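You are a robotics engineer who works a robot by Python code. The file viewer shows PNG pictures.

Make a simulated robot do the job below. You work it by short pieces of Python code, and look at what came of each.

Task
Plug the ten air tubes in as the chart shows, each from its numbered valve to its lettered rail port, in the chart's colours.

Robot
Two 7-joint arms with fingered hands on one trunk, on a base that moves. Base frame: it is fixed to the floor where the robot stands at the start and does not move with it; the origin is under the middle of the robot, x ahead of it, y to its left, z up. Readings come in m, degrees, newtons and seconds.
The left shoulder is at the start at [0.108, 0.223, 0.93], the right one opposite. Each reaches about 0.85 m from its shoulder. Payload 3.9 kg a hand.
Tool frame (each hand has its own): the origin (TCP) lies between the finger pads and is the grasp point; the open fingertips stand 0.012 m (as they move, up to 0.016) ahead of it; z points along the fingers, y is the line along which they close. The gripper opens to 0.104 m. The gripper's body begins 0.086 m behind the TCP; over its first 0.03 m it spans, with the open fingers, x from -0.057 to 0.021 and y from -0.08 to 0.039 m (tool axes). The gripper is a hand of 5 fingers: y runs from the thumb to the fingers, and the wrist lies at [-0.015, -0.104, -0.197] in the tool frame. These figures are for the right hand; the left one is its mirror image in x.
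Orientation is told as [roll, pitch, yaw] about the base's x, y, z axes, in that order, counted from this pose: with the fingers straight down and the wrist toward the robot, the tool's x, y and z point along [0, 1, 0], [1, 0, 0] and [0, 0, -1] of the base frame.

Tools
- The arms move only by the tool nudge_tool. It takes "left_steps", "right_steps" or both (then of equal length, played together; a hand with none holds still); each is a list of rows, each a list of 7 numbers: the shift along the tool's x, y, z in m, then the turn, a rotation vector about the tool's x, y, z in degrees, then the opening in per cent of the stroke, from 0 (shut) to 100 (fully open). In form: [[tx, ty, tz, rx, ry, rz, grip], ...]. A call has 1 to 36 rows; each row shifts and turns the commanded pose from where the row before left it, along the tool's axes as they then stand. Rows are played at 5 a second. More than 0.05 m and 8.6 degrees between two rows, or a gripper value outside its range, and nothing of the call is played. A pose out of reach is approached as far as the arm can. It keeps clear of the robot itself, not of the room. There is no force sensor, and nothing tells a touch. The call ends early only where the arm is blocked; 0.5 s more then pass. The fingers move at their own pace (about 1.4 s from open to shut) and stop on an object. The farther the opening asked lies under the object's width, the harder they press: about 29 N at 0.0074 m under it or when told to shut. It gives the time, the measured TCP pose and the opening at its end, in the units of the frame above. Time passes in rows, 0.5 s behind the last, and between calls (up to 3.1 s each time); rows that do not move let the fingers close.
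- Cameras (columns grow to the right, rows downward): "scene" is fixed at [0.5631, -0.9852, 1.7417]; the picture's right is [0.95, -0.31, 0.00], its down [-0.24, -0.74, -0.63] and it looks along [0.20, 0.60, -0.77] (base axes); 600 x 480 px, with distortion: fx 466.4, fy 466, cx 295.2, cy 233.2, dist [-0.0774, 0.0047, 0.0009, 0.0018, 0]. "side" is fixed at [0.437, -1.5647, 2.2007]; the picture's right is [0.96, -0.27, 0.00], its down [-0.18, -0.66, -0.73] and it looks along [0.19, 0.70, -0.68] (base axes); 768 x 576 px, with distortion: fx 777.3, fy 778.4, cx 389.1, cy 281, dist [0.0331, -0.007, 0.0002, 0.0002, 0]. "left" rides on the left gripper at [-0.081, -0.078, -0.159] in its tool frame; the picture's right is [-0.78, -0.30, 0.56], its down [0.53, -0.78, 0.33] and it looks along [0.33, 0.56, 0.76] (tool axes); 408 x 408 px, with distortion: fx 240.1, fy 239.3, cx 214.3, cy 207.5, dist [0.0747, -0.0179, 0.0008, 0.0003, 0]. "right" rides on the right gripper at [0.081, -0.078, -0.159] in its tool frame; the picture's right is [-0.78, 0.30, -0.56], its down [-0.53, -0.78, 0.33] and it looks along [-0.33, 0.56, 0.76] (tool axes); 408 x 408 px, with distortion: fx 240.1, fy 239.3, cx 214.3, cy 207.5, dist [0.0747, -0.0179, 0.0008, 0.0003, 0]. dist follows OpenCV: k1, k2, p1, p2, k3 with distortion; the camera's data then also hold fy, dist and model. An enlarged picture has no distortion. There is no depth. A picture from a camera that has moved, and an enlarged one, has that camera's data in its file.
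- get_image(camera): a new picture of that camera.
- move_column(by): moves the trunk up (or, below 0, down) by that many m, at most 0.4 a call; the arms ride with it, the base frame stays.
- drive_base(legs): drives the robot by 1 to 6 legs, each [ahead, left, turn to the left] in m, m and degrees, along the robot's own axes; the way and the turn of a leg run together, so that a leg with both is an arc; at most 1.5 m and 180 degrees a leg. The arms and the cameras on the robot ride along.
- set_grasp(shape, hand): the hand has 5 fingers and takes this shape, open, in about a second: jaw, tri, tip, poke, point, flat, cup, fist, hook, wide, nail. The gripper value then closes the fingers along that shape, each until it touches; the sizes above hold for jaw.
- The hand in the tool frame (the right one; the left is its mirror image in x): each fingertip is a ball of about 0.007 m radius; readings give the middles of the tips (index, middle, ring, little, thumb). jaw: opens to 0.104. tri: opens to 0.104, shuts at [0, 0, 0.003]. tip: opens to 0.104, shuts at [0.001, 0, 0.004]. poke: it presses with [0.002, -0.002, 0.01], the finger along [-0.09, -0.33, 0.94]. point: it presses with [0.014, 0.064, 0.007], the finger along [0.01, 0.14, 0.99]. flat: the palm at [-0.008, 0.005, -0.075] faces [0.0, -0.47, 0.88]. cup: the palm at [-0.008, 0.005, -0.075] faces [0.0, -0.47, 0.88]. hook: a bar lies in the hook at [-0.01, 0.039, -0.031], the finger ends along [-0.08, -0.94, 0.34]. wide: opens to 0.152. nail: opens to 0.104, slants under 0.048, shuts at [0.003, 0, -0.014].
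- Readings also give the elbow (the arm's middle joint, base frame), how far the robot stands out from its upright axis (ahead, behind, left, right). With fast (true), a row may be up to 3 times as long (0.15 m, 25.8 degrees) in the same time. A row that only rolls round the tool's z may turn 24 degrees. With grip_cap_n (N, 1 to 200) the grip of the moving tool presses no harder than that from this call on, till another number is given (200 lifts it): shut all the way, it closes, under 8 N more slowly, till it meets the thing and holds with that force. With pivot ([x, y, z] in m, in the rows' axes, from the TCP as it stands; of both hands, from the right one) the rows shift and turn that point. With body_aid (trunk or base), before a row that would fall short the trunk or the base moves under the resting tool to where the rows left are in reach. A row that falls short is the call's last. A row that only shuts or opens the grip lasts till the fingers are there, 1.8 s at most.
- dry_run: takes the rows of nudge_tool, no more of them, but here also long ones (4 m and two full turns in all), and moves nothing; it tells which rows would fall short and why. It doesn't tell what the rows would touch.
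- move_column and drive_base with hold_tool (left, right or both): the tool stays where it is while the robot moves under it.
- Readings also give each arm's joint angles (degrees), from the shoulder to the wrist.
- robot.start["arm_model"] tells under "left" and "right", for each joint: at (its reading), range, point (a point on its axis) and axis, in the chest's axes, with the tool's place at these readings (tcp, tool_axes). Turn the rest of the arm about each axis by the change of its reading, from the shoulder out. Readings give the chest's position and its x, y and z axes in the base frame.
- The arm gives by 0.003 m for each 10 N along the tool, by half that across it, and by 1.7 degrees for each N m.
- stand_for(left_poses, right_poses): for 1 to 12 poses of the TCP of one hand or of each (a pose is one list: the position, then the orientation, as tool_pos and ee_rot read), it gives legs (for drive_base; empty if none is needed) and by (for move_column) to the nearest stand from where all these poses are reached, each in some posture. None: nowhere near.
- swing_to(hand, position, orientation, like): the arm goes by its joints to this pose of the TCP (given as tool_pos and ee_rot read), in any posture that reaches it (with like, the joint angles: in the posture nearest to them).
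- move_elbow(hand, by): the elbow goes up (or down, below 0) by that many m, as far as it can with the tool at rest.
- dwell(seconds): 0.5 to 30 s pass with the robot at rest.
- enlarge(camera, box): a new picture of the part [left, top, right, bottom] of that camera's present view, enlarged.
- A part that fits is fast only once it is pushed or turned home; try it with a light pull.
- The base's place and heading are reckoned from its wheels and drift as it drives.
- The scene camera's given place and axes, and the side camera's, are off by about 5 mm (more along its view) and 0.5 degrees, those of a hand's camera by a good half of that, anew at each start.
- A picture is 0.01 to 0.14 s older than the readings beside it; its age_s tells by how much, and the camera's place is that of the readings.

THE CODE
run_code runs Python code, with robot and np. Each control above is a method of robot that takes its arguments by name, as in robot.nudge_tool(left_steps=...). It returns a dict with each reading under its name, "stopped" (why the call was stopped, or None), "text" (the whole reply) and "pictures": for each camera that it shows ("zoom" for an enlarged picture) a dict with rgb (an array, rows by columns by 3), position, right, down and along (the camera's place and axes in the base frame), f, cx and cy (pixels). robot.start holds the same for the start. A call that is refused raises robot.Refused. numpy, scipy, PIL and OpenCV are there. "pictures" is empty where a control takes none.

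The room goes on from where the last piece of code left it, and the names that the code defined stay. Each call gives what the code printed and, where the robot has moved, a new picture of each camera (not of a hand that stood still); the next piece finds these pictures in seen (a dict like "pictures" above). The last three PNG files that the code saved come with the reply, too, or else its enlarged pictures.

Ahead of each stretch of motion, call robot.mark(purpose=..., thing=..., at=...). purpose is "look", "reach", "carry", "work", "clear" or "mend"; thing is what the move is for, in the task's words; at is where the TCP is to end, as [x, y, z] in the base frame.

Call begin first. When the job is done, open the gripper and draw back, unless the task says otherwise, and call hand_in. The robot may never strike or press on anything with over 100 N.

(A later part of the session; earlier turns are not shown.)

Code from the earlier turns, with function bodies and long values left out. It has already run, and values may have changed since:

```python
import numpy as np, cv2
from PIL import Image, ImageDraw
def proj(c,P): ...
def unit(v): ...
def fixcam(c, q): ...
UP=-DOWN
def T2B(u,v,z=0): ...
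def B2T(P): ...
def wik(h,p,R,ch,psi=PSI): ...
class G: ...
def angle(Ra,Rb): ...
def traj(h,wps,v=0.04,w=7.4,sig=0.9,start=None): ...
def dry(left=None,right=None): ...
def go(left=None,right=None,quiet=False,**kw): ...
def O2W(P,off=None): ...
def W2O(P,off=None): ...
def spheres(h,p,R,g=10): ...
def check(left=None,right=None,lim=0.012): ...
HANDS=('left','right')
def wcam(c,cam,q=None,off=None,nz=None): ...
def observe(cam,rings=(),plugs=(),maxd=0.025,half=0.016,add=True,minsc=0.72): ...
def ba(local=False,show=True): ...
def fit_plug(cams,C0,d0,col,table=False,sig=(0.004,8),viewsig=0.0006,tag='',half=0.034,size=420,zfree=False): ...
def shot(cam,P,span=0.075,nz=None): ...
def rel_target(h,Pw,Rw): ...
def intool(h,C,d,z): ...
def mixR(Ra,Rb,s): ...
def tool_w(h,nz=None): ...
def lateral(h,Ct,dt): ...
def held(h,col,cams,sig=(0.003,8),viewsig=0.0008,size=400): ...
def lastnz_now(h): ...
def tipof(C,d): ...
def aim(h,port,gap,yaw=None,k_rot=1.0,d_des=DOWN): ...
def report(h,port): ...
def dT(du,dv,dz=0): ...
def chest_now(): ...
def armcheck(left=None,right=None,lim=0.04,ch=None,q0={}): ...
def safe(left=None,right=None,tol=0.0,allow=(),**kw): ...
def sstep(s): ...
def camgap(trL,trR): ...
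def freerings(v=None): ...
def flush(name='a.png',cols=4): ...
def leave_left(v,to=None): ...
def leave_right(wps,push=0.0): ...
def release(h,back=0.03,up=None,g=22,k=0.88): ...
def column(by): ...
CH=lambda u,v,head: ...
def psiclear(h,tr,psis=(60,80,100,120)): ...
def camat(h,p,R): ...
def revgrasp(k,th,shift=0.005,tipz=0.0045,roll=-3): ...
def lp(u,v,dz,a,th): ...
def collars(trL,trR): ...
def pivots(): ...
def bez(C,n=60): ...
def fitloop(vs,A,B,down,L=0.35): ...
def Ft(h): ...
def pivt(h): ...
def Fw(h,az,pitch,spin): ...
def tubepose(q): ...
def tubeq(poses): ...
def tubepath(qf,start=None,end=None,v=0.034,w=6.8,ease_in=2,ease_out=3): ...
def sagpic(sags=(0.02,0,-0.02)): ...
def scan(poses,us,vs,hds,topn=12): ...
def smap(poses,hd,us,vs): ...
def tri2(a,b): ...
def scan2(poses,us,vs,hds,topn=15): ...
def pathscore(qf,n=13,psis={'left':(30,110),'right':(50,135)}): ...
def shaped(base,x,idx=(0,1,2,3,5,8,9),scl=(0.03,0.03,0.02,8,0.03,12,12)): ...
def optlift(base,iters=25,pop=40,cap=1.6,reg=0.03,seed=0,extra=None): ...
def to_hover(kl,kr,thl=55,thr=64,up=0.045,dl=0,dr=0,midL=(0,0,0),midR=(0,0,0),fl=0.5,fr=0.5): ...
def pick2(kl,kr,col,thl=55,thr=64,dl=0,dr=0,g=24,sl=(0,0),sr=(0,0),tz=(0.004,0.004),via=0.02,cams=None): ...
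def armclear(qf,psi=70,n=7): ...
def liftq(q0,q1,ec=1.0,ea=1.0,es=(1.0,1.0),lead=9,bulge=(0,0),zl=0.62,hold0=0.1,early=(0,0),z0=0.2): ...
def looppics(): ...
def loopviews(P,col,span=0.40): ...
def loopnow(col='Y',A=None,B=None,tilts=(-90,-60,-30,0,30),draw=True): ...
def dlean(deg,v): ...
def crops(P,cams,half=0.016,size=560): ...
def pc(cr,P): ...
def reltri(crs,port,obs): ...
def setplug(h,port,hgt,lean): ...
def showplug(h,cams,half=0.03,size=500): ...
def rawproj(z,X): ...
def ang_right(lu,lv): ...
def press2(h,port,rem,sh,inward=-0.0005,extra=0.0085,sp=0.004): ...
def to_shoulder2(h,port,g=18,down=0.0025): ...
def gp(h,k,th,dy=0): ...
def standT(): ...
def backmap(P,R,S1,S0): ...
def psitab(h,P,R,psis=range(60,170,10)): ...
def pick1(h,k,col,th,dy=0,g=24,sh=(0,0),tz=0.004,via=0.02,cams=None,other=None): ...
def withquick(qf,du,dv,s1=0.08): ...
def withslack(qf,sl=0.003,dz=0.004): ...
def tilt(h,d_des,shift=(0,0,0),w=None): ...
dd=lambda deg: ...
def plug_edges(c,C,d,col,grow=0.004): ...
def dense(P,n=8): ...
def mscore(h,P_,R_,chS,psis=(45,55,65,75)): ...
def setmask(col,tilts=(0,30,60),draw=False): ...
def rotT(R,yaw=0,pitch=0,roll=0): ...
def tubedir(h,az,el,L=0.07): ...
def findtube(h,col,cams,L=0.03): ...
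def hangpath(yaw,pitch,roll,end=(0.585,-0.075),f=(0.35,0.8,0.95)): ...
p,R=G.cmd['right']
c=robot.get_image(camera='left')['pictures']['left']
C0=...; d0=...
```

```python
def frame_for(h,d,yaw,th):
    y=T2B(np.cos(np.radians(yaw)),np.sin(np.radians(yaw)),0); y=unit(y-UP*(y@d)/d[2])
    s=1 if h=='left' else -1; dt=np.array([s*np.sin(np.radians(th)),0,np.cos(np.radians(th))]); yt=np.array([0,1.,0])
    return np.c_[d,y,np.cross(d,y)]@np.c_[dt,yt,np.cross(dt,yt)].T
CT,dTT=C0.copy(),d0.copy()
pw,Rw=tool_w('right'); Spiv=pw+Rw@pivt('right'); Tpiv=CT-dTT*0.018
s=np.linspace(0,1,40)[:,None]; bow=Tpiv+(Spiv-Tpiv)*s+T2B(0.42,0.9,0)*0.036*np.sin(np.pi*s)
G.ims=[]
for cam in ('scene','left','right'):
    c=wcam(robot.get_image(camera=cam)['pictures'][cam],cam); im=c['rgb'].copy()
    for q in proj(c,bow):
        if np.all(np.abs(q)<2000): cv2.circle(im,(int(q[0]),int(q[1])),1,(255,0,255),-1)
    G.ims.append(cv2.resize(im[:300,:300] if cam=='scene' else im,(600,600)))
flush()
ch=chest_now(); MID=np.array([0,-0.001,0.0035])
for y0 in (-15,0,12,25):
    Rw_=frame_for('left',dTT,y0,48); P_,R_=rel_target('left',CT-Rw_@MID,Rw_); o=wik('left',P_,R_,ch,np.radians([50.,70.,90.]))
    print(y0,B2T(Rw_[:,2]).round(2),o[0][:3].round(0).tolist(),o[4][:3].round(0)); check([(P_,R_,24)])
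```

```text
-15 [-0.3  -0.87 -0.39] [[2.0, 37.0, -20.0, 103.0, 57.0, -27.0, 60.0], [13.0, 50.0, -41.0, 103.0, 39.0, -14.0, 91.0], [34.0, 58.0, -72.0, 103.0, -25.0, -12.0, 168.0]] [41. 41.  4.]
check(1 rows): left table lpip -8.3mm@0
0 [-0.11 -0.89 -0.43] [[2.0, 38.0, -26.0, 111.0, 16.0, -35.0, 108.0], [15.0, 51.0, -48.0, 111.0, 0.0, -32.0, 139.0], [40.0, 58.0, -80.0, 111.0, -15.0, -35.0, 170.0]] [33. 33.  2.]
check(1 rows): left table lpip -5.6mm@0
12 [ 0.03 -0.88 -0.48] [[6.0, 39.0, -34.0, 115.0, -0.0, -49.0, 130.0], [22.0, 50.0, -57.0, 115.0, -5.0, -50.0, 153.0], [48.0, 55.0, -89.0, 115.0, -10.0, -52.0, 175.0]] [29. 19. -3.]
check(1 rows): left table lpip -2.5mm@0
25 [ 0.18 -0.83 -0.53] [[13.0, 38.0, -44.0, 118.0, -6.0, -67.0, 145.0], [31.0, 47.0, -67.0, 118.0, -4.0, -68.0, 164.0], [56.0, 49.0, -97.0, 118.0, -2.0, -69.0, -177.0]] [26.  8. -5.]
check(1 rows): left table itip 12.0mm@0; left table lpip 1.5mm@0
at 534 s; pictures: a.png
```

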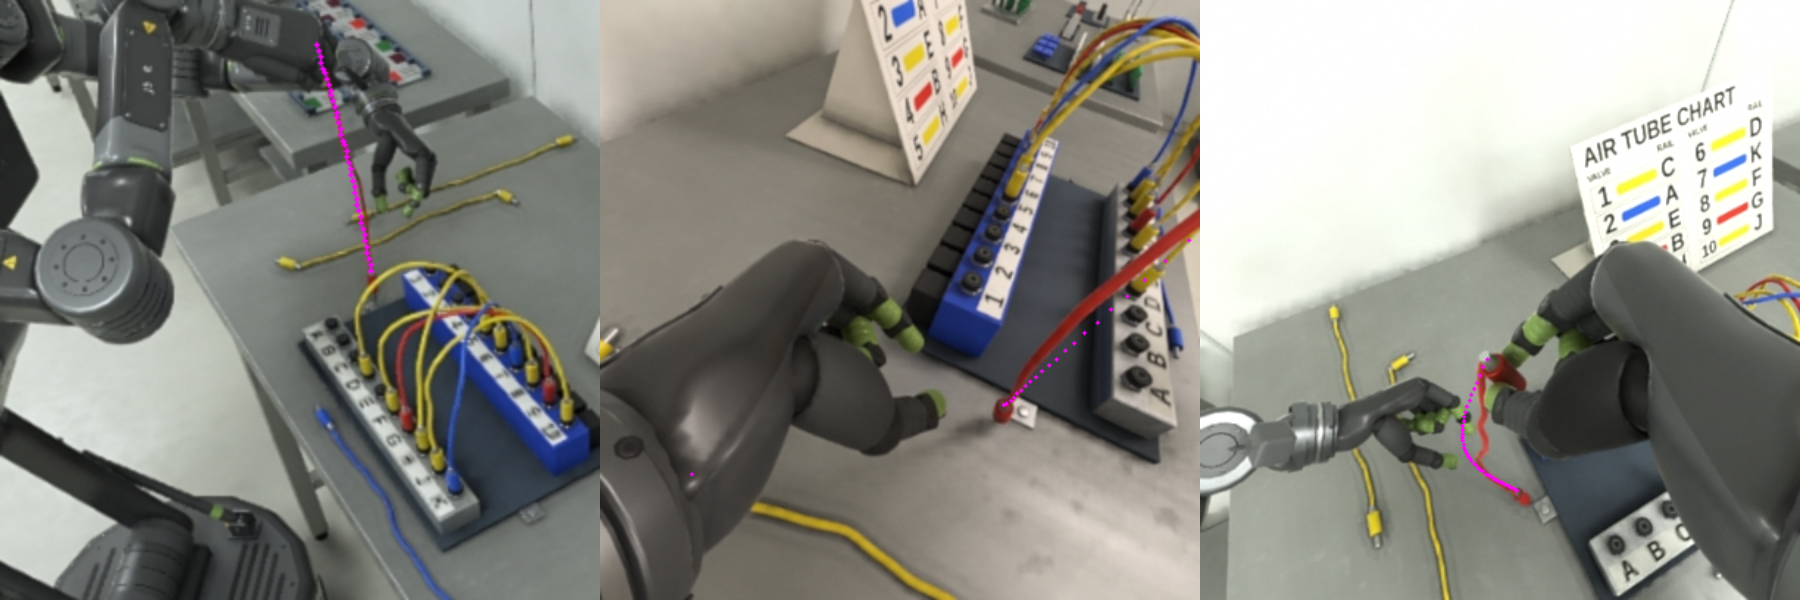

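```python
bow=Tpiv+(Spiv-Tpiv)*s+T2B(0.6,0.8,0)*0.036*np.sin(np.pi*s**0.7)
def tubegap(h,tr,P):
    Po=np.array([W2O(q) for q in P]); out=[]
    for t in tr:
        S_,r=spheres(h,*t); out.append(int(((np.linalg.norm(S_[:,None]-Po[None],axis=2)-r[:,None]).min()-0.003)*1000))
    print('tube gap',out)
def approachT(y0,th,stop=0.028):
    Rw_=frame_for('left',dTT,y0,th); P_,R_=rel_target('left',CT-Rw_@MID,Rw_); p,R=G.cmd['left']
    e=unit(np.cross([0,1,0],[np.sin(np.radians(th)),0,np.cos(np.radians(th))])); e=e if e[2]>0 else -e
    b=-unit(R_@e*[1,1,0]); pre=P_+b*stop+UP*0.005
    return traj('left',[(P_+b*0.065+UP*0.035+dT(0.02,0),mixR(R,R_,0.7),24),(pre,R_,24,0.018)],sig=0.9),P_,R_
for y0,th in ((-12,36),(0,36),(8,38)):
    tr,P_,R_=approachT(y0,th); print(y0,th,len(tr)); tubegap('left',tr+[(P_,R_,24)],bow); check(tr+[(P_,R_,24)]); armcheck(tr+[(P_,R_,24)])
```

```text
-12 36 10
tube gap [37, 35, 33, 34, 36, 32, 26, 20, 19, 19, 11]
check(11 rows): left table lpip 4.9mm@10
arms: clear | left end q [  8  40 -26 109  38 -40  79] elb [0.41 0.39 0.99]
0 36 12
tube gap [37, 34, 30, 30, 32, 32, 31, 27, 23, 20, 20, 19, 12]
check(13 rows): left table lpip 7.1mm@12
arms: clear | left end q [  7  36 -25 113  21 -51  97] elb [0.4  0.38 0.97]
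8 38 14
tube gap [37, 33, 29, 28, 29, 29, 30, 30, 27, 24, 21, 20, 20, 20, 13]
check(15 rows): left table lpip 7.0mm@14
arms: clear | left end q [  6  33 -26 115  13 -57 106] elb [0.39 0.37 0.96]
at 534 s; pictures: none, as the robot has not moved
```

```python
tr,P_,R_=approachT(0,36)
robot.mark(purpose='reach',thing='red air tube',at=[float(x) for x in CT])
safe(tr)
G.ims=[]; observe('left',rings=freerings(),half=0.008); ba(local=True,show=False)
zs=[z for z in (shot(c,CT,0.08,nz=lastnz_now(c)) for c in ('left','right','scene','side')) if z is not None]; G.ims=[]
CT,dTT=fit_plug(zs,CT,dTT,'R',sig=(0.002,4),viewsig=0.0006,size=450,half=0.034,tag='T')
print(B2T(CT).round(4),B2T(dTT).round(3),G.fit['n'],(G.fit['shift']*1000).round(1).tolist())
G.inh['left']=intool('left',CT,dTT,fixcam(zs[0],np.r_[G.fit['shift'][0],0,0,0,0])); print(G.inh['left']); lateral('left',*G.inh['left']); flush()
```

```text
check(12 rows): clear
arms: clear | left end q [  3  40 -22 117  24 -50  96] elb [0.39 0.4  0.98]
left T [ 0.593  -0.0211  0.8841] err mm [-0.4 -0.   1.7] deg 0.29 open 0.0222 q [  2  39 -20 117  25 -51  94] elb [0.38 0.41 0.98]
left 1(0.9,-1.4) A(-0.4,-2.0) 2(1.1,-1.9) 3(1.2,-2.3) 4(1.5,-2.9)
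[ 0.5936 -0.0647  0.8757] [-0.243 -0.258 -0.935] [168, 107, 54, 76] [[0.0, 0.1], [0.1, 0.1], [0.1, -0.0], [0.1, -0.1]]
(array([-0.0136,  0.0029,  0.0279]), array([ 0.592 , -0.0011,  0.806 ]))
  plug against the tips: outward 25.8, along 11.7, across 3.1 mm
at 537 s; pictures: scene, left, side, a.png
```

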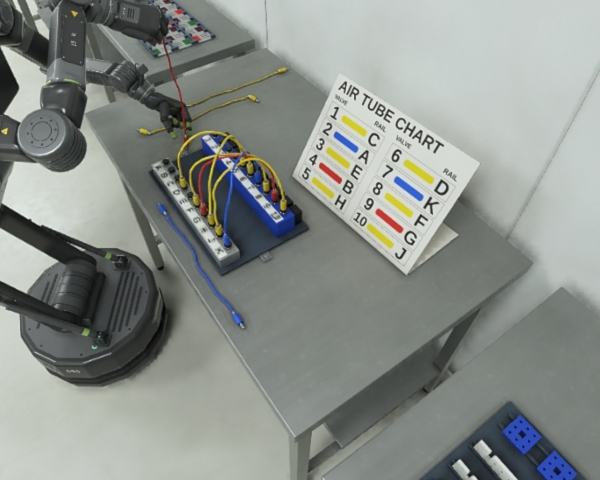

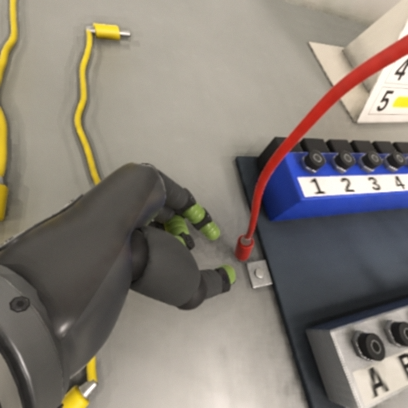

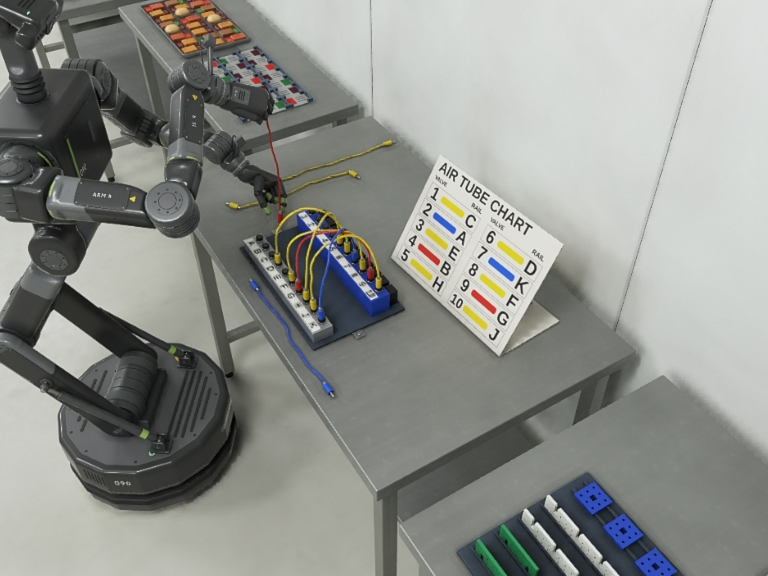

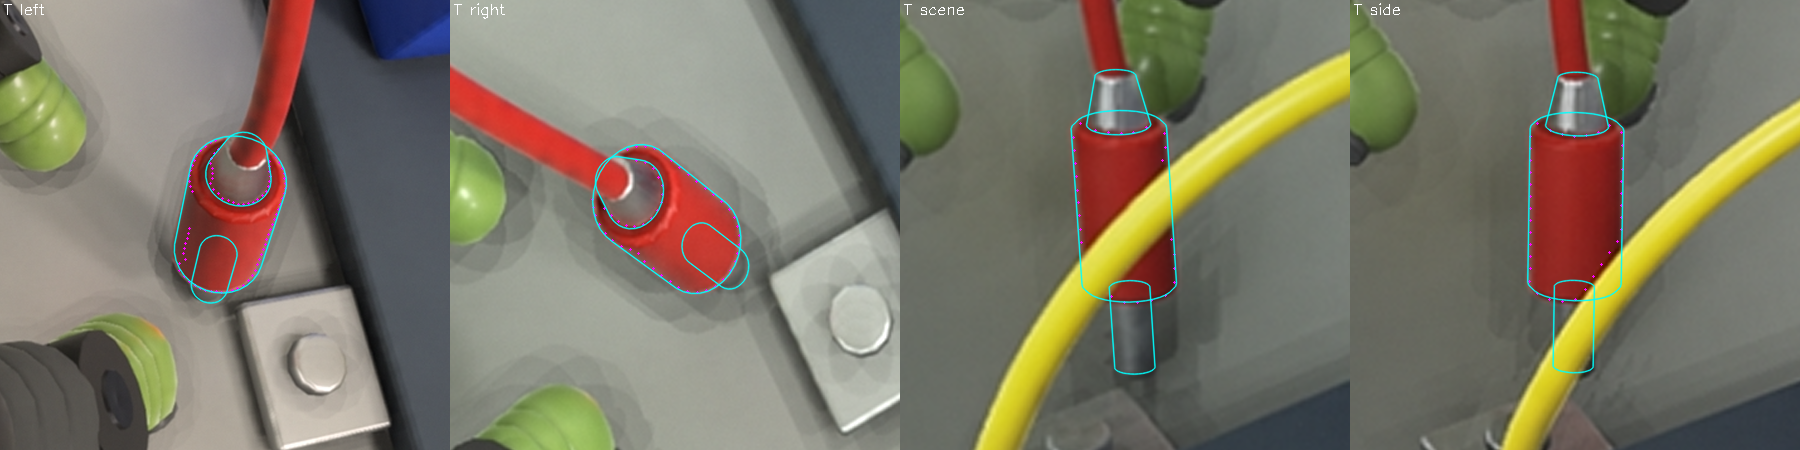

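```python
MID=np.array([0.0005,-0.0005,0.0040])
p,R=G.cmd['left']; P_=p+R@(G.inh['left'][0]-MID)
safe(traj('left',[(P_,R,21,0.009)],sig=0.6),allow=('table',),grip_cap_n=6)
def refitT():
    global CT,dTT
    zs=[z for z in (shot(c,CT,0.08,nz=lastnz_now(c)) for c in ('left','right','scene','side')) if z is not None]; G.ims=[]
    CT,dTT=fit_plug(zs,CT,dTT,'R',sig=(0.002,4),viewsig=0.0006,size=450,half=0.034,tag='T')
    print(B2T(CT).round(4),B2T(dTT).round(3),G.fit['n'],(G.fit['shift']*1000).round(1).tolist())
    G.inh['left']=intool('left',CT,dTT,fixcam(zs[0],np.r_[G.fit['shift'][0],0,0,0,0])); G.plug['left']=(CT,dTT); print(G.inh['left']); lateral('left',*G.inh['left'])
refitT(); err=G.inh['left'][0]-MID; print(err*1000)
if np.linalg.norm(err)<0.004:
    p,R=G.cmd['left']; P_=p+R@err*0.8
    go(left=[(P_,R,17),(P_,R,0),(P_,R,0),(P_,R,0)],grip_cap_n=6); refitT()
flush()
```

```text
check(5 rows): left table lpip 7.6mm@4
arms: clear | left end q [  5  33 -22 113  22 -53  92] elb [0.39 0.37 0.96]
left T [ 0.5953 -0.0474  0.8773] err mm [-1.4  0.9 -0.6] deg 0.42 open 0.0212 q [  6  34 -23 114  22 -53  93] elb [0.38 0.38 0.97]
[ 0.5938 -0.0641  0.8751] [-0.243 -0.258 -0.935] [158, 101, 52, 76] [[0.4, -0.3], [-0.3, 0.4], [-0.0, 0.1], [0.1, 0.1]]
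(array([0.0003, 0.0004, 0.0036]), array([ 0.5917, -0.0009,  0.8061]))
  plug against the tips: outward 0.1, along -0.2, across 1.5 mm
[-0.2339  0.8668 -0.3874]
left T [ 0.5967 -0.0486  0.8782] err mm [-0.4 -0.3  0.2] deg 0.37 open 0.013 q [  6  34 -23 114  22 -53  93] elb [0.38 0.38 0.97]
[ 0.5945 -0.0653  0.8759] [-0.296 -0.224 -0.928] [144, 88, 46, 63] [[-0.3, 0.0], [0.2, 0.1], [-0.0, -0.0], [0.1, -0.1]]
(array([-0.0001, -0.0001,  0.004 ]), array([ 0.6193, -0.052 ,  0.7835]))
  plug against the tips: outward 0.9, along 1.0, across 0.4 mm
at 540 s; pictures: scene, left, side, a.png
```

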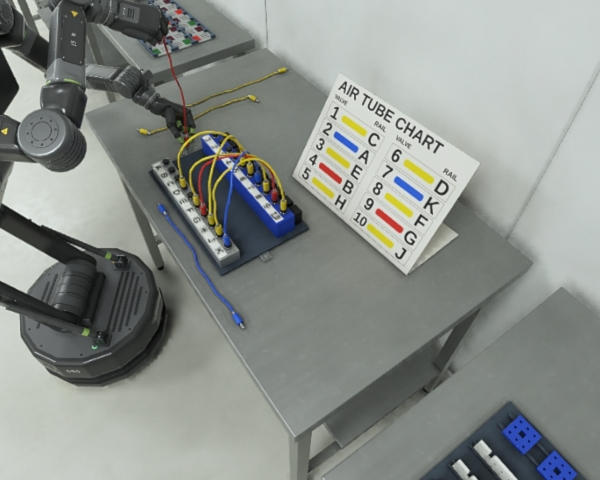

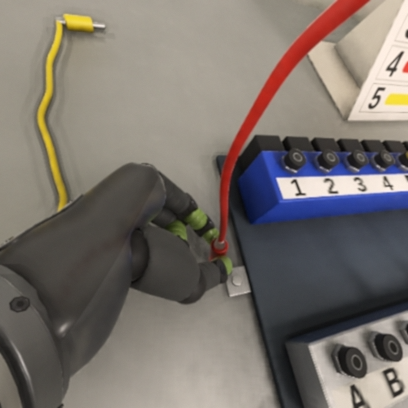

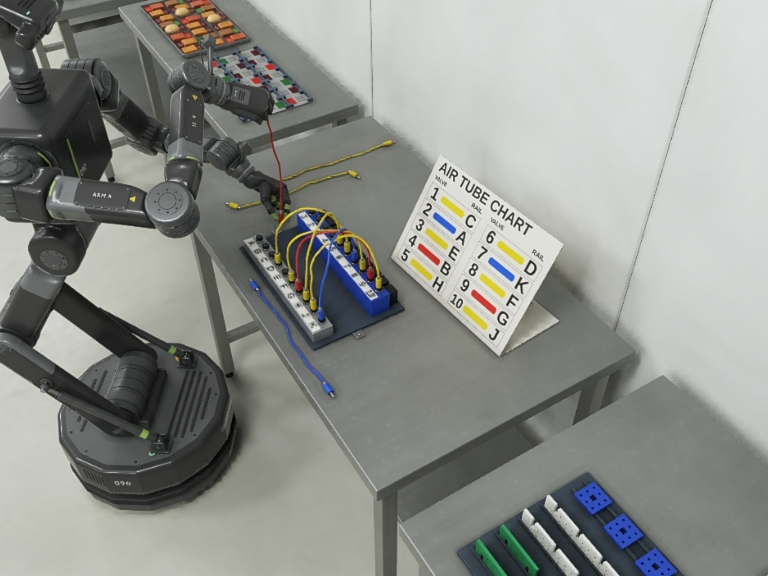

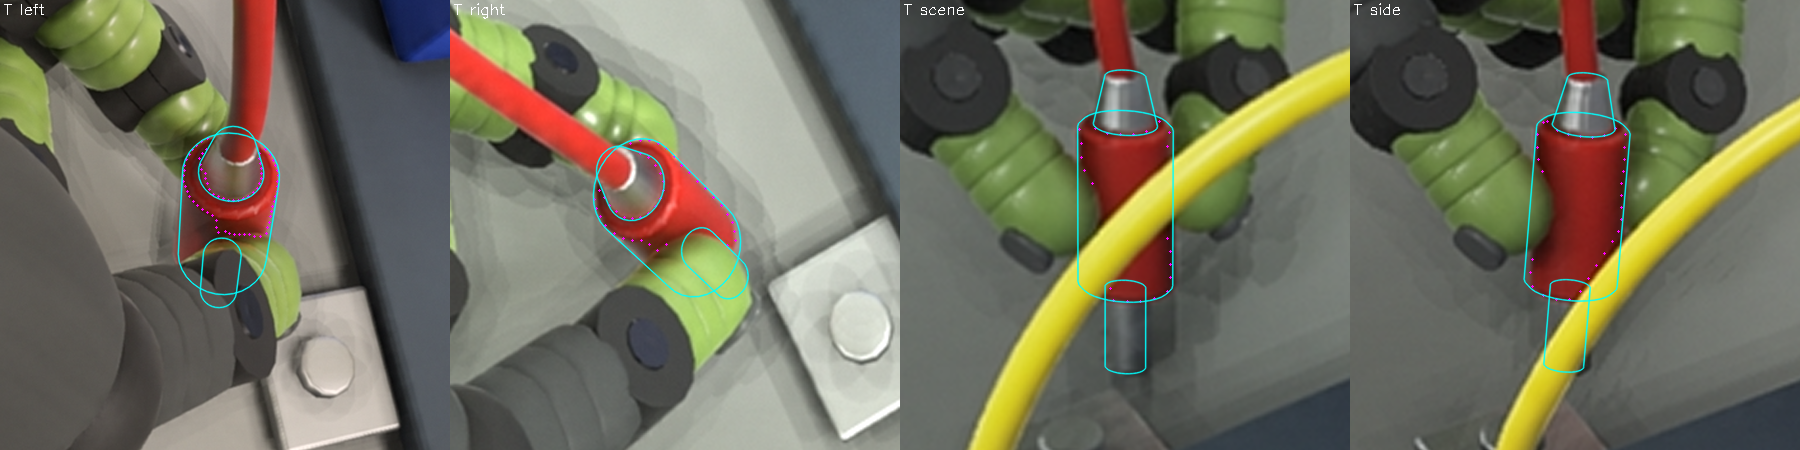

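```python
from scipy.interpolate import PchipInterpolator as PC
G.ims=[]
Ct0=G.inh['right']; held('right','R',('right',),sig=(0.001,3),size=450); lateral('right',*G.inh['right']); flush()
G.inh['right']=Ct0; pw,Rw=tool_w('right'); G.plug['right']=(pw+Rw@Ct0[0],Rw@Ct0[1])
EL=aim('left','4',0.012,-43); ER=aim('right','B',0.012,-84)
def piv(h,p,R): return B2T(O2W(p+R@pivt(h)))
T0=piv('left',*G.cmd['left']); S0_=piv('right',*G.cmd['right']); T1=piv('left',*EL); S1_=piv('right',*ER); print(T0,S0_,T1,S1_)
ks=[0,0.2,0.4,0.6,0.8,1]
Tp=PC(ks,np.array([T0,(0.635,-0.068,0.932),(0.668,-0.11,0.985),(0.675,-0.17,1.015),(0.667,-0.228,1.015),T1]))
Sp=PC(ks,np.array([S0_,(0.552,-0.075,1.243),(0.52,-0.08,1.228),(0.497,-0.105,1.17),(0.494,-0.148,1.072),S1_]))
def archrows(n=24):
    t=np.arange(n)+0.5; sp=np.minimum(1,np.minimum(t/2.5,(n-t)/3.5)); cs=np.cumsum(sp)/sp.sum(); L=[];Rr=[]
    for s in cs:
        for h,out,Pp,Ee,f in (('left',L,Tp,EL,min(1,s/0.72)),('right',Rr,Sp,ER,np.clip((s-0.35)/0.58,0,1))):
            R=mixR(G.cmd[h][1],Ee[1],0.5*f+0.5*sstep(f)); out.append((W2O(T2B(*Pp(s)))-R@pivt(h),R,0))
    return L,Rr
trs=archrows()
print([round(float(np.linalg.norm(piv('left',*a[:2])-piv('right',*b[:2]))),3) for a,b in zip(*trs)])
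print(max(angle(a[1],b[1]) for tr in trs for a,b in zip(tr,tr[1:])),max(np.linalg.norm(a[0]-b[0]) for tr in trs for a,b in zip(tr,tr[1:])))
camgap(*trs); check(*trs); armcheck(*trs); r_=dry(*trs)
```

```text
right in hand [ 1.7 -2.5  3.3] theta 65.7 side 1.9 dirT [-0.258 -0.35  -0.901] sd [0.7 0.6 0.9 1.1 1.7] shift [[0.3, 0.1]] [150]
  plug against the tips: outward -0.7, along -1.0, across -1.7 mm
[ 0.6006 -0.061   0.8934] [ 0.5899 -0.0645  1.2354] [ 0.6575 -0.2506  0.9802] [ 0.5018 -0.176   0.9597]
[0.342, 0.34, 0.336, 0.33, 0.324, 0.318, 0.309, 0.299, 0.291, 0.283, 0.274, 0.263, 0.252, 0.244, 0.233, 0.222, 0.21, 0.2, 0.192, 0.186, 0.18, 0.177, 0.175, 0.174]
4.818070713248196 0.027791084927676266
[144, 142, 138, 135, 132, 128, 122, 116, 110, 106, 104, 105, 109, 114, 119, 128, 140, 147, 143, 141, 140, 140, 139, 138]
check(24 rows): left table lpip 9.3mm@0
arms: right joint margin 8@20 | left end q [ 51  18 -40  68  62 -52  26] elb [0.52 0.18 1.05] | right end q [ 44  24 -87 115 -22 -88 164] elb [ 0.11 -0.34  1.02]
dry(24 rows): every row is in reach
left fingertips at the last pose, as now bent (base frame): [[0.713, -0.045, 0.963], [0.717, 0.003, 1.004], [0.722, 0.02, 0.998], [0.728, 0.031, 0.996], [0.692, -0.033, 0.962]]
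right fingertips at the last pose, as now bent (base frame): [[0.538, -0.027, 0.937], [0.477, -0.041, 0.957], [0.464, -0.043, 0.945], [0.455, -0.045, 0.937], [0.527, -0.006, 0.94]]
at 540 s; pictures: scene, side, a.png
```

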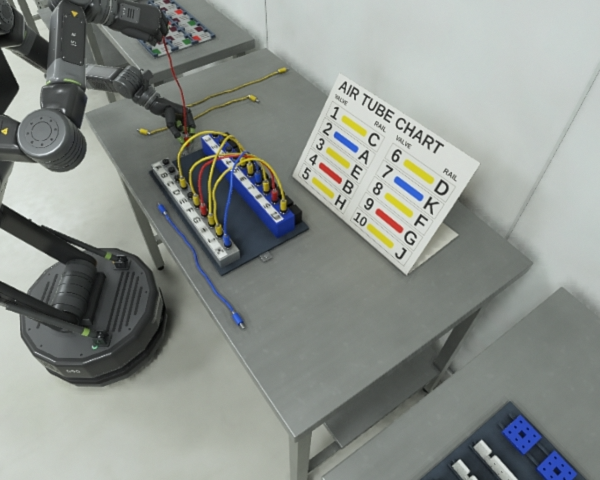

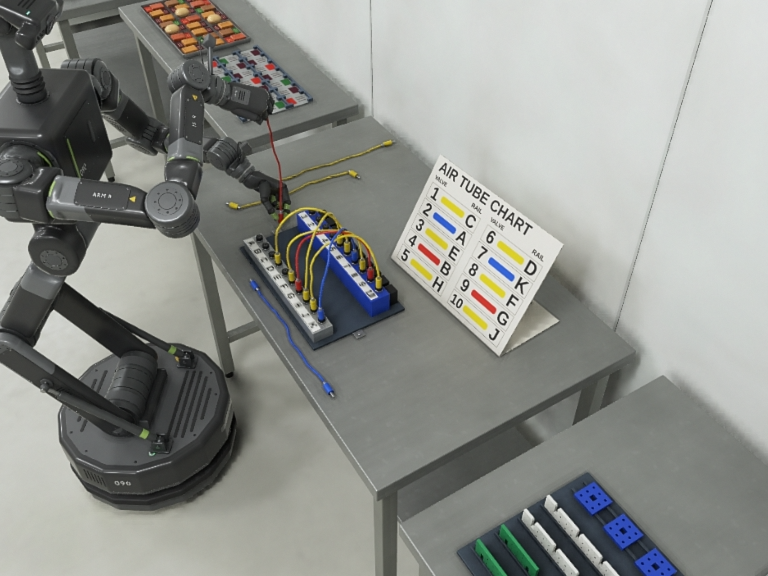

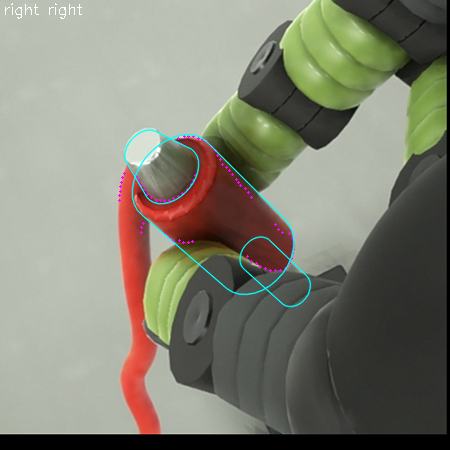

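```python
RL0,RR0=G.cmd['left'][1],G.cmd['right'][1]
def archseg(s0,s1,n,ei=2.0,eo=2.0):
    t=np.arange(n)+0.5; sp=np.minimum(1,np.minimum(t/ei,(n-t)/eo)); cs=s0+(s1-s0)*np.cumsum(sp)/sp.sum(); L=[];Rr=[]
    for s in cs:
        for h,out,Pp,Ee,R0_,f in (('left',L,Tp,EL,RL0,min(1,s/0.72)),('right',Rr,Sp,ER,RR0,np.clip((s-0.35)/0.58,0,1))):
            R=mixR(R0_,Ee[1],0.5*f+0.5*sstep(f)); out.append((W2O(T2B(*Pp(s)))-R@pivt(h),R,0))
    return L,Rr
trs=archseg(0,0.68,15)
robot.mark(purpose='carry',thing='red air tube',at=[float(x) for x in G.po['4']+UP*0.04])
safe(*trs,allow=('table',))
C=crops(T2B(0.58,-0.16,1.1),('scene','side'),half=0.2,size=700); flush('a.png')
P=loopnow('R',tilts=(-40,0,40))
```

```text
check(15 rows): left table lpip 9.9mm@0
arms: clear | left end q [ 49  26 -34  78  64 -59  28] elb [0.52 0.23 1.05] | right end q [  65   20  -73  133   12 -102  139] elb [ 0.19 -0.36  1.11]
left T [ 0.6796 -0.1792  1.0017] err mm [ 1.  -0.4  2.7] deg 0.22 open 0.013 q [ 52  29 -41  78  67 -55  30] elb [0.53 0.25 1.07]
right T [ 0.4949 -0.1168  1.1171] err mm [ 1.4 -0.6 -0.2] deg 0.20 open 0.0072 q [  66   20  -74  133   12 -102  140] elb [ 0.2  -0.36  1.12]
costs [13, 23, 203] apex [ 0.664 -0.112  1.141] tilt to the right -42
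at 544 s; pictures: scene, right, left, side, a.png, b.png
```

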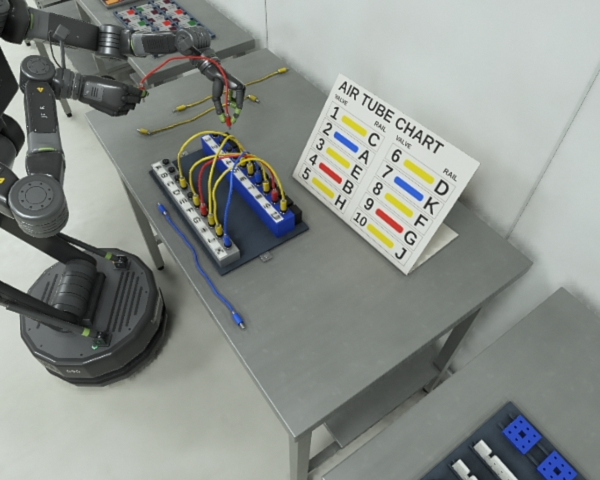

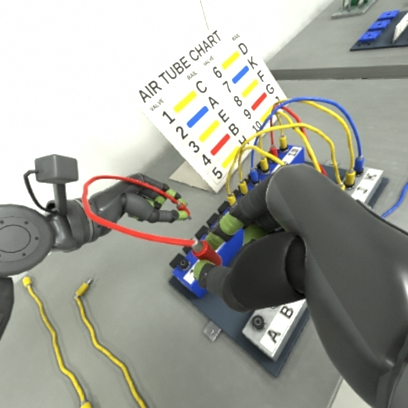

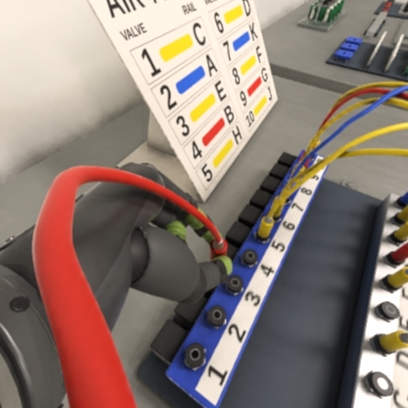

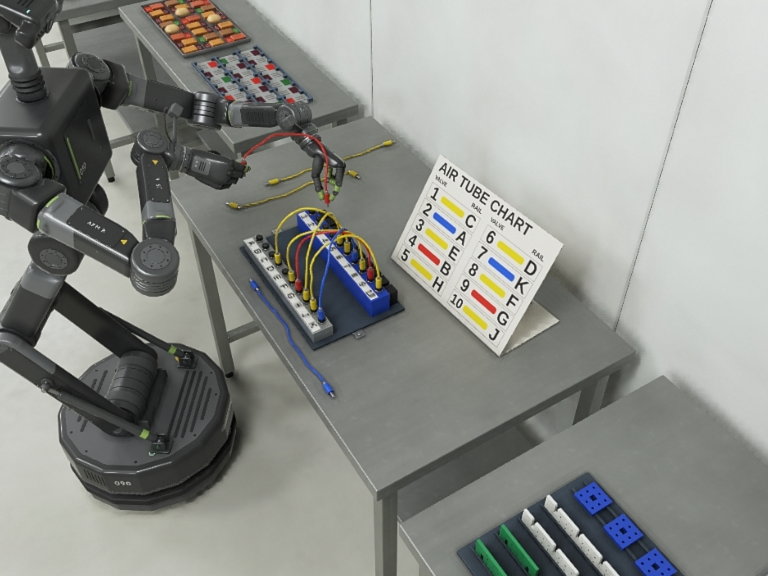

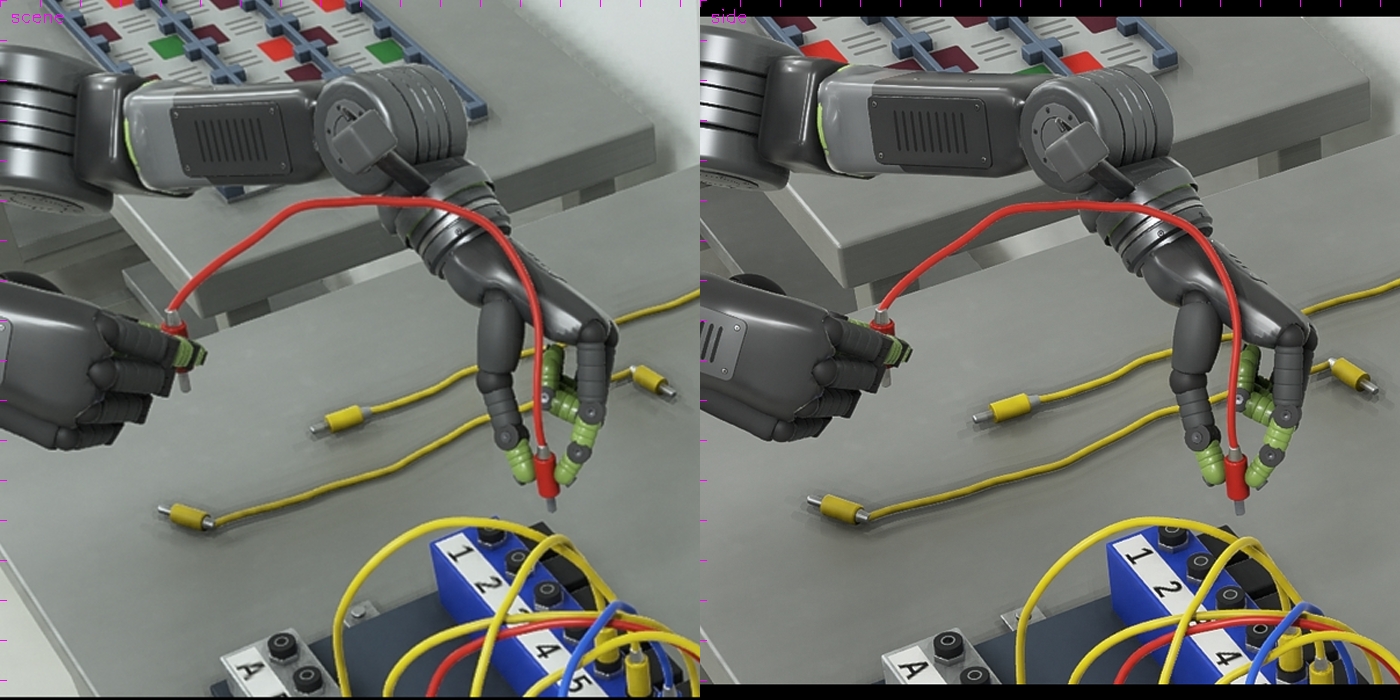

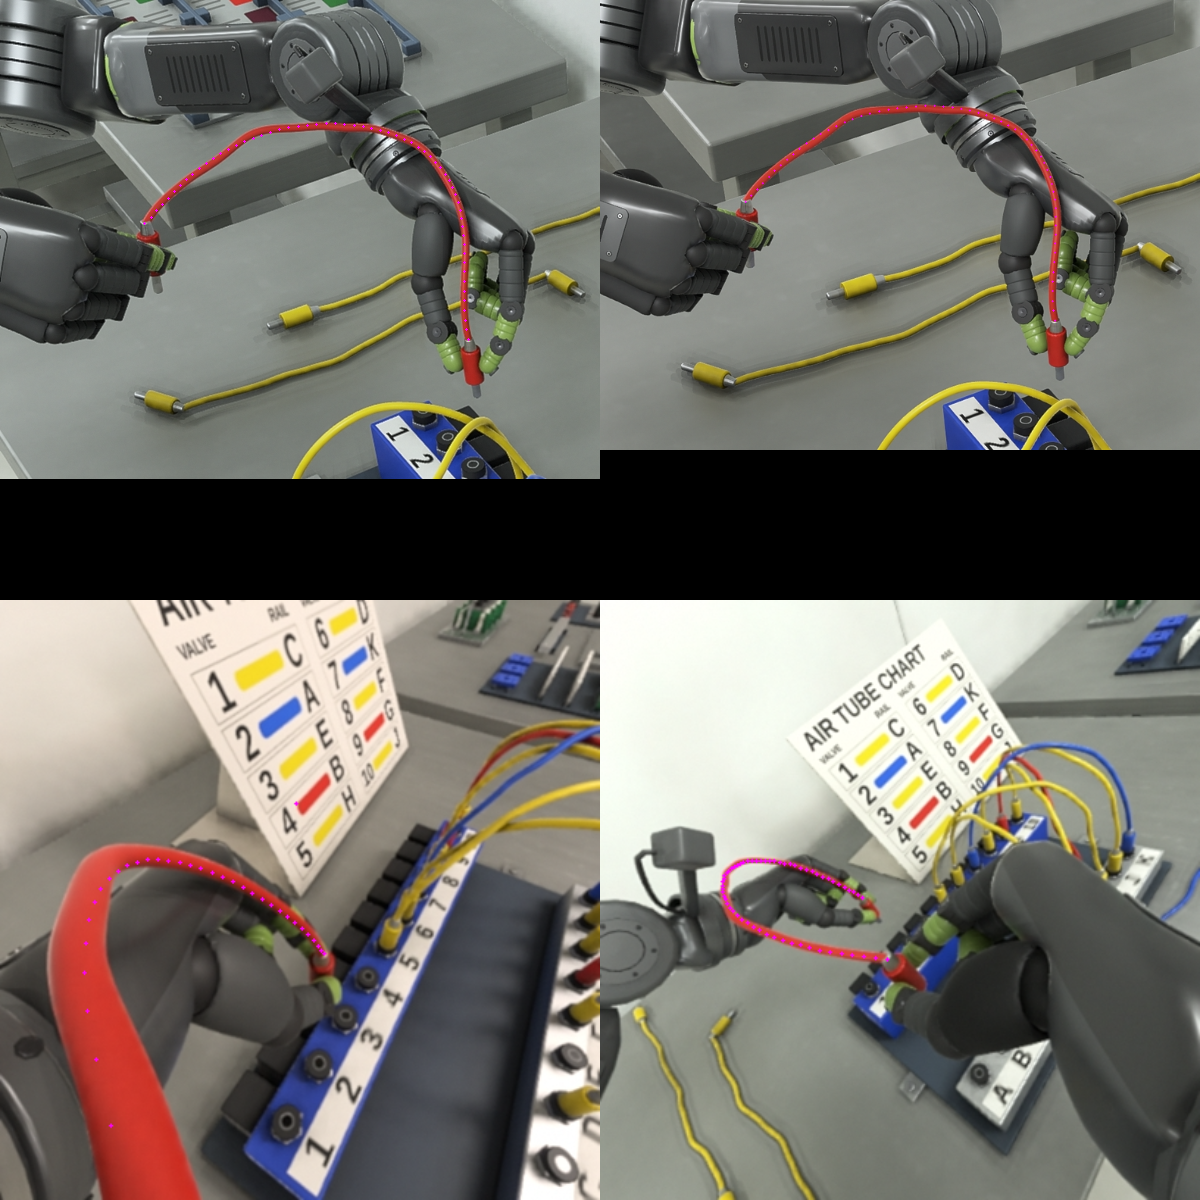

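```python
G.tubemask=np.vstack([dense(P[:14])[10:],dense(P[-14:])[:-10]]); G.ims=[]
for h in HANDS: observe(h,rings=freerings(),half=0.008)
ba(local=True,show=False); G.ims=[]
held('left','R',('left','right','scene','side'),sig=(0.002,6)); lateral('left',*G.inh['left'])
held('right','R',('right','scene','side'),sig=(0.0015,4)); lateral('right',*G.inh['right']); flush()
```

```text
left 1(-0.3,-0.3) 2(-0.2,-0.5) 3(-0.2,-0.8) 4(-0.0,-1.0) E(-1.1,-2.0)
right 1(-0.2,0.3) A(-0.0,0.4)
left in hand [-0.2  0.8  4.6] theta 32.7 side -0.3 dirT [-0.042 -0.108 -0.993] sd [0.5 0.5 0.6 0.8 0.5] shift [[0.2, 0.1], [0.1, 0.1], [-0.0, -0.2], [0.1, -0.2]] [150, 83, 70, 71]
  plug against the tips: outward 1.1, along 1.6, across 1.2 mm
right in hand [ 1.5 -2.3  3.5] theta 64.7 side 1.8 dirT [-0.142 -0.105 -0.984] sd [0.5 0.7 0.6 0.9 1.1] shift [[0.2, 0.1], [-0.1, -0.2], [0.1, 0.1]] [180, 41, 46]
  plug against the tips: outward -0.2, along -0.4, across -1.1 mm
at 544 s; pictures: a.png
```

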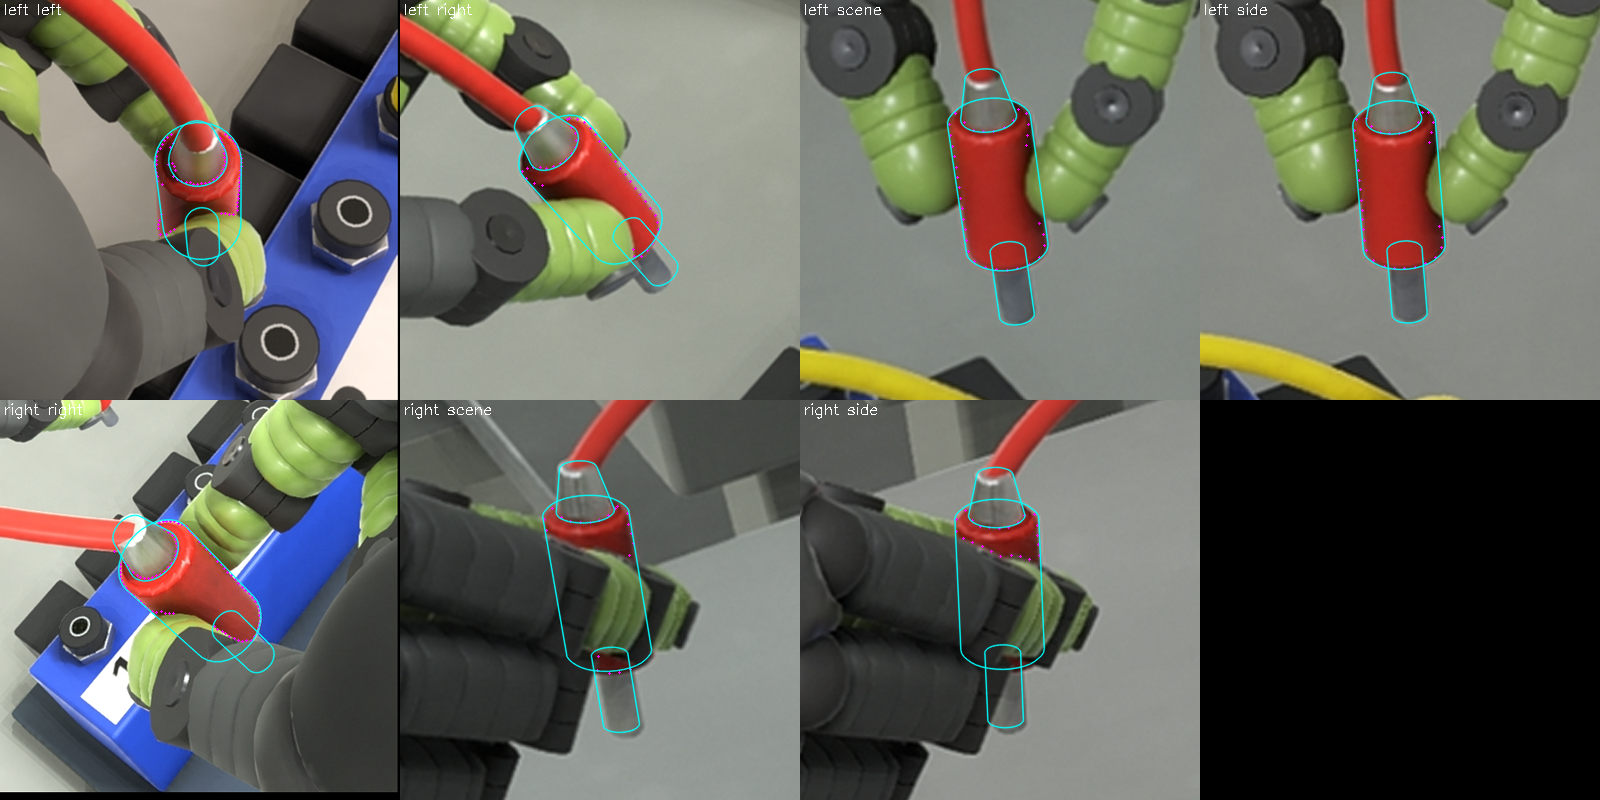

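```python
EL=aim('left','4',0.012,-43,d_des=dlean(4,'4')); ER=aim('right','B',0.012,-82); ML=aim('left','4',0.012,-43,d_des=dlean(17,'4'))
Tn=piv('left',*G.cmd['left']); Sn=piv('right',*G.cmd['right']); T1=piv('left',*EL); S1_=piv('right',*ER)
Tp=PC([0,0.5,1],np.array([Tn,(0.667,-0.225,1.02),T1])); Sp=PC([0,0.5,1],np.array([Sn,(0.497,-0.15,1.04),S1_]))
n=14; t=np.arange(n)+0.5; sp=np.minimum(1,np.minimum(t/2,(n-t)/3.5)); cs=np.cumsum(sp)/sp.sum(); L=[];Rr=[]
RL0,RR0=G.cmd['left'][1],G.cmd['right'][1]
for s in cs:
    R=mixR(RL0,ML[1],sstep(min(1,s/0.45))) if s<0.7 else mixR(ML[1],EL[1],(s-0.7)/0.3); L.append((W2O(T2B(*Tp(s)))-R@pivt('left'),R,0))
    R=mixR(RR0,ER[1],min(1,s/0.8)); Rr.append((W2O(T2B(*Sp(s)))-R@pivt('right'),R,0))
print([round(angle(a[1],b[1]),1) for a,b in zip(L,L[1:])])
safe(L,Rr)
for h in HANDS: observe(h,rings=freerings('4'),half=0.006)
ba(local=True,show=False)
P=setmask('R',tilts=(-40,0,30),draw=True); G.ims=[]
held('left','R',('left','right','scene','side'),sig=(0.002,6)); lateral('left',*G.inh['left']); report('left','4')
held('right','R',('right','left','scene','side'),sig=(0.0015,4)); lateral('right',*G.inh['right']); report('right','B'); flush()
```

```text
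Traceback (most recent call last):
  File "code342", line 7, in <module>
    R=mixR(RL0,ML[1],sstep(min(1,s/0.45))) if s<0.7 else mixR(ML[1],EL[1],(s-0.7)/0.3); L.append((W2O(T2B(*Tp(s)))-R@pivt('left'),R,0))
                                                         ~~~~^^^^^^^^^^^^^^^^^^^^^^^^^
  File "code32", line 3, in mixR
    def mixR(Ra,Rb,s): return Slerp([0,1],Rot.from_matrix([Ra,Rb]))(s).as_matrix()
                              ~~~~~~~~~~~~~~~~~~~~~~~~~~~~~~~~~~~~~^^^
ValueError: Interpolation times must be within the range [0, 1], both inclusive.
at 544 s; pictures: none, as the robot has not moved
```

```python
_mixR0=mixR
def mixR(Ra,Rb,s): return _mixR0(Ra,Rb,float(np.clip(s,0,1)))
L=[];Rr=[]
for s in np.minimum(cs,1):
    R=mixR(RL0,ML[1],sstep(min(1,s/0.45))) if s<0.7 else mixR(ML[1],EL[1],(s-0.7)/0.3); L.append((W2O(T2B(*Tp(s)))-R@pivt('left'),R,0))
    R=mixR(RR0,ER[1],min(1,s/0.8)); Rr.append((W2O(T2B(*Sp(s)))-R@pivt('right'),R,0))
print([round(angle(a[1],b[1]),1) for a,b in zip(L,L[1:])])
safe(L,Rr)
for h in HANDS: observe(h,rings=freerings('4'),half=0.006)
ba(local=True,show=False)
P=setmask('R',tilts=(-40,0,30),draw=True); G.ims=[]
held('left','R',('left','right','scene','side'),sig=(0.002,6)); lateral('left',*G.inh['left']); report('left','4')
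held('right','R',('right','left','scene','side'),sig=(0.0015,4)); lateral('right',*G.inh['right']); report('right','B'); flush()
```

```text
[np.float64(2.2), np.float64(5.7), np.float64(6.9), np.float64(5.9), np.float64(2.7), np.float64(0.0), np.float64(0.0), np.float64(0.4), np.float64(3.8), np.float64(3.8), np.float64(2.7), np.float64(1.6), np.float64(0.5)]
check(14 rows): clear
arms: right joint margin 8@10 | left end q [ 57  18 -47  69  56 -58  33] elb [0.53 0.17 1.08] | right end q [ 45  25 -89 115 -24 -87 164] elb [ 0.11 -0.34  1.03]
left T [ 0.6625 -0.2335  0.9638] err mm [ 0.6  0.7 -0.2] deg 0.26 open 0.013 q [ 57  19 -48  69  57 -58  33] elb [0.52 0.18 1.08]
right T [ 0.501  -0.1657  0.939 ] err mm [ 0.1 -1.3 -0.3] deg 0.07 open 0.0072 q [ 34  24 -77 114 -29 -82 155] elb [ 0.09 -0.31  0.99]
left 2(0.2,0.6)
right 1(0.1,1.1) A(-0.5,1.1) 2(0.1,0.9) 3(0.2,0.8)
costs [182, 171, 23] apex [ 0.553 -0.289  1.065] tilt to the right 40
left in hand [0.1 0.9 4.5] theta 39.1 side -0.3 dirT [ 0.104  0.14  -0.985] sd [0.5 0.5 0.6 0.6 0.5] shift [[0.3, 0.1], [0.0, -0.0], [-0.1, -0.3], [0.1, -0.2]] [161, 112, 61, 67]
  plug against the tips: outward 1.1, along 1.6, across 1.4 mm
  left -> 4: tip off (u,v) 1.35 2.90, height 10.75 mm; lean 6.0 8.0 deg
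right in hand [ 1.3 -2.1  4.1] theta 65.0 side 1.5 dirT [-0.004  0.007 -1.   ] sd [0.5 0.6 0.7 0.8 0.7] shift [[-0.0, -0.1], [-0.3, 0.1], [0.0, -0.1]] [177, 55, 55]
  plug against the tips: outward 0.2, along -0.0, across -0.8 mm
  right -> B: tip off (u,v) -0.35 -1.04, height 11.03 mm; lean -0.2 0.4 deg
at 548 s; pictures: scene, right, left, side, b.png, a.png
```

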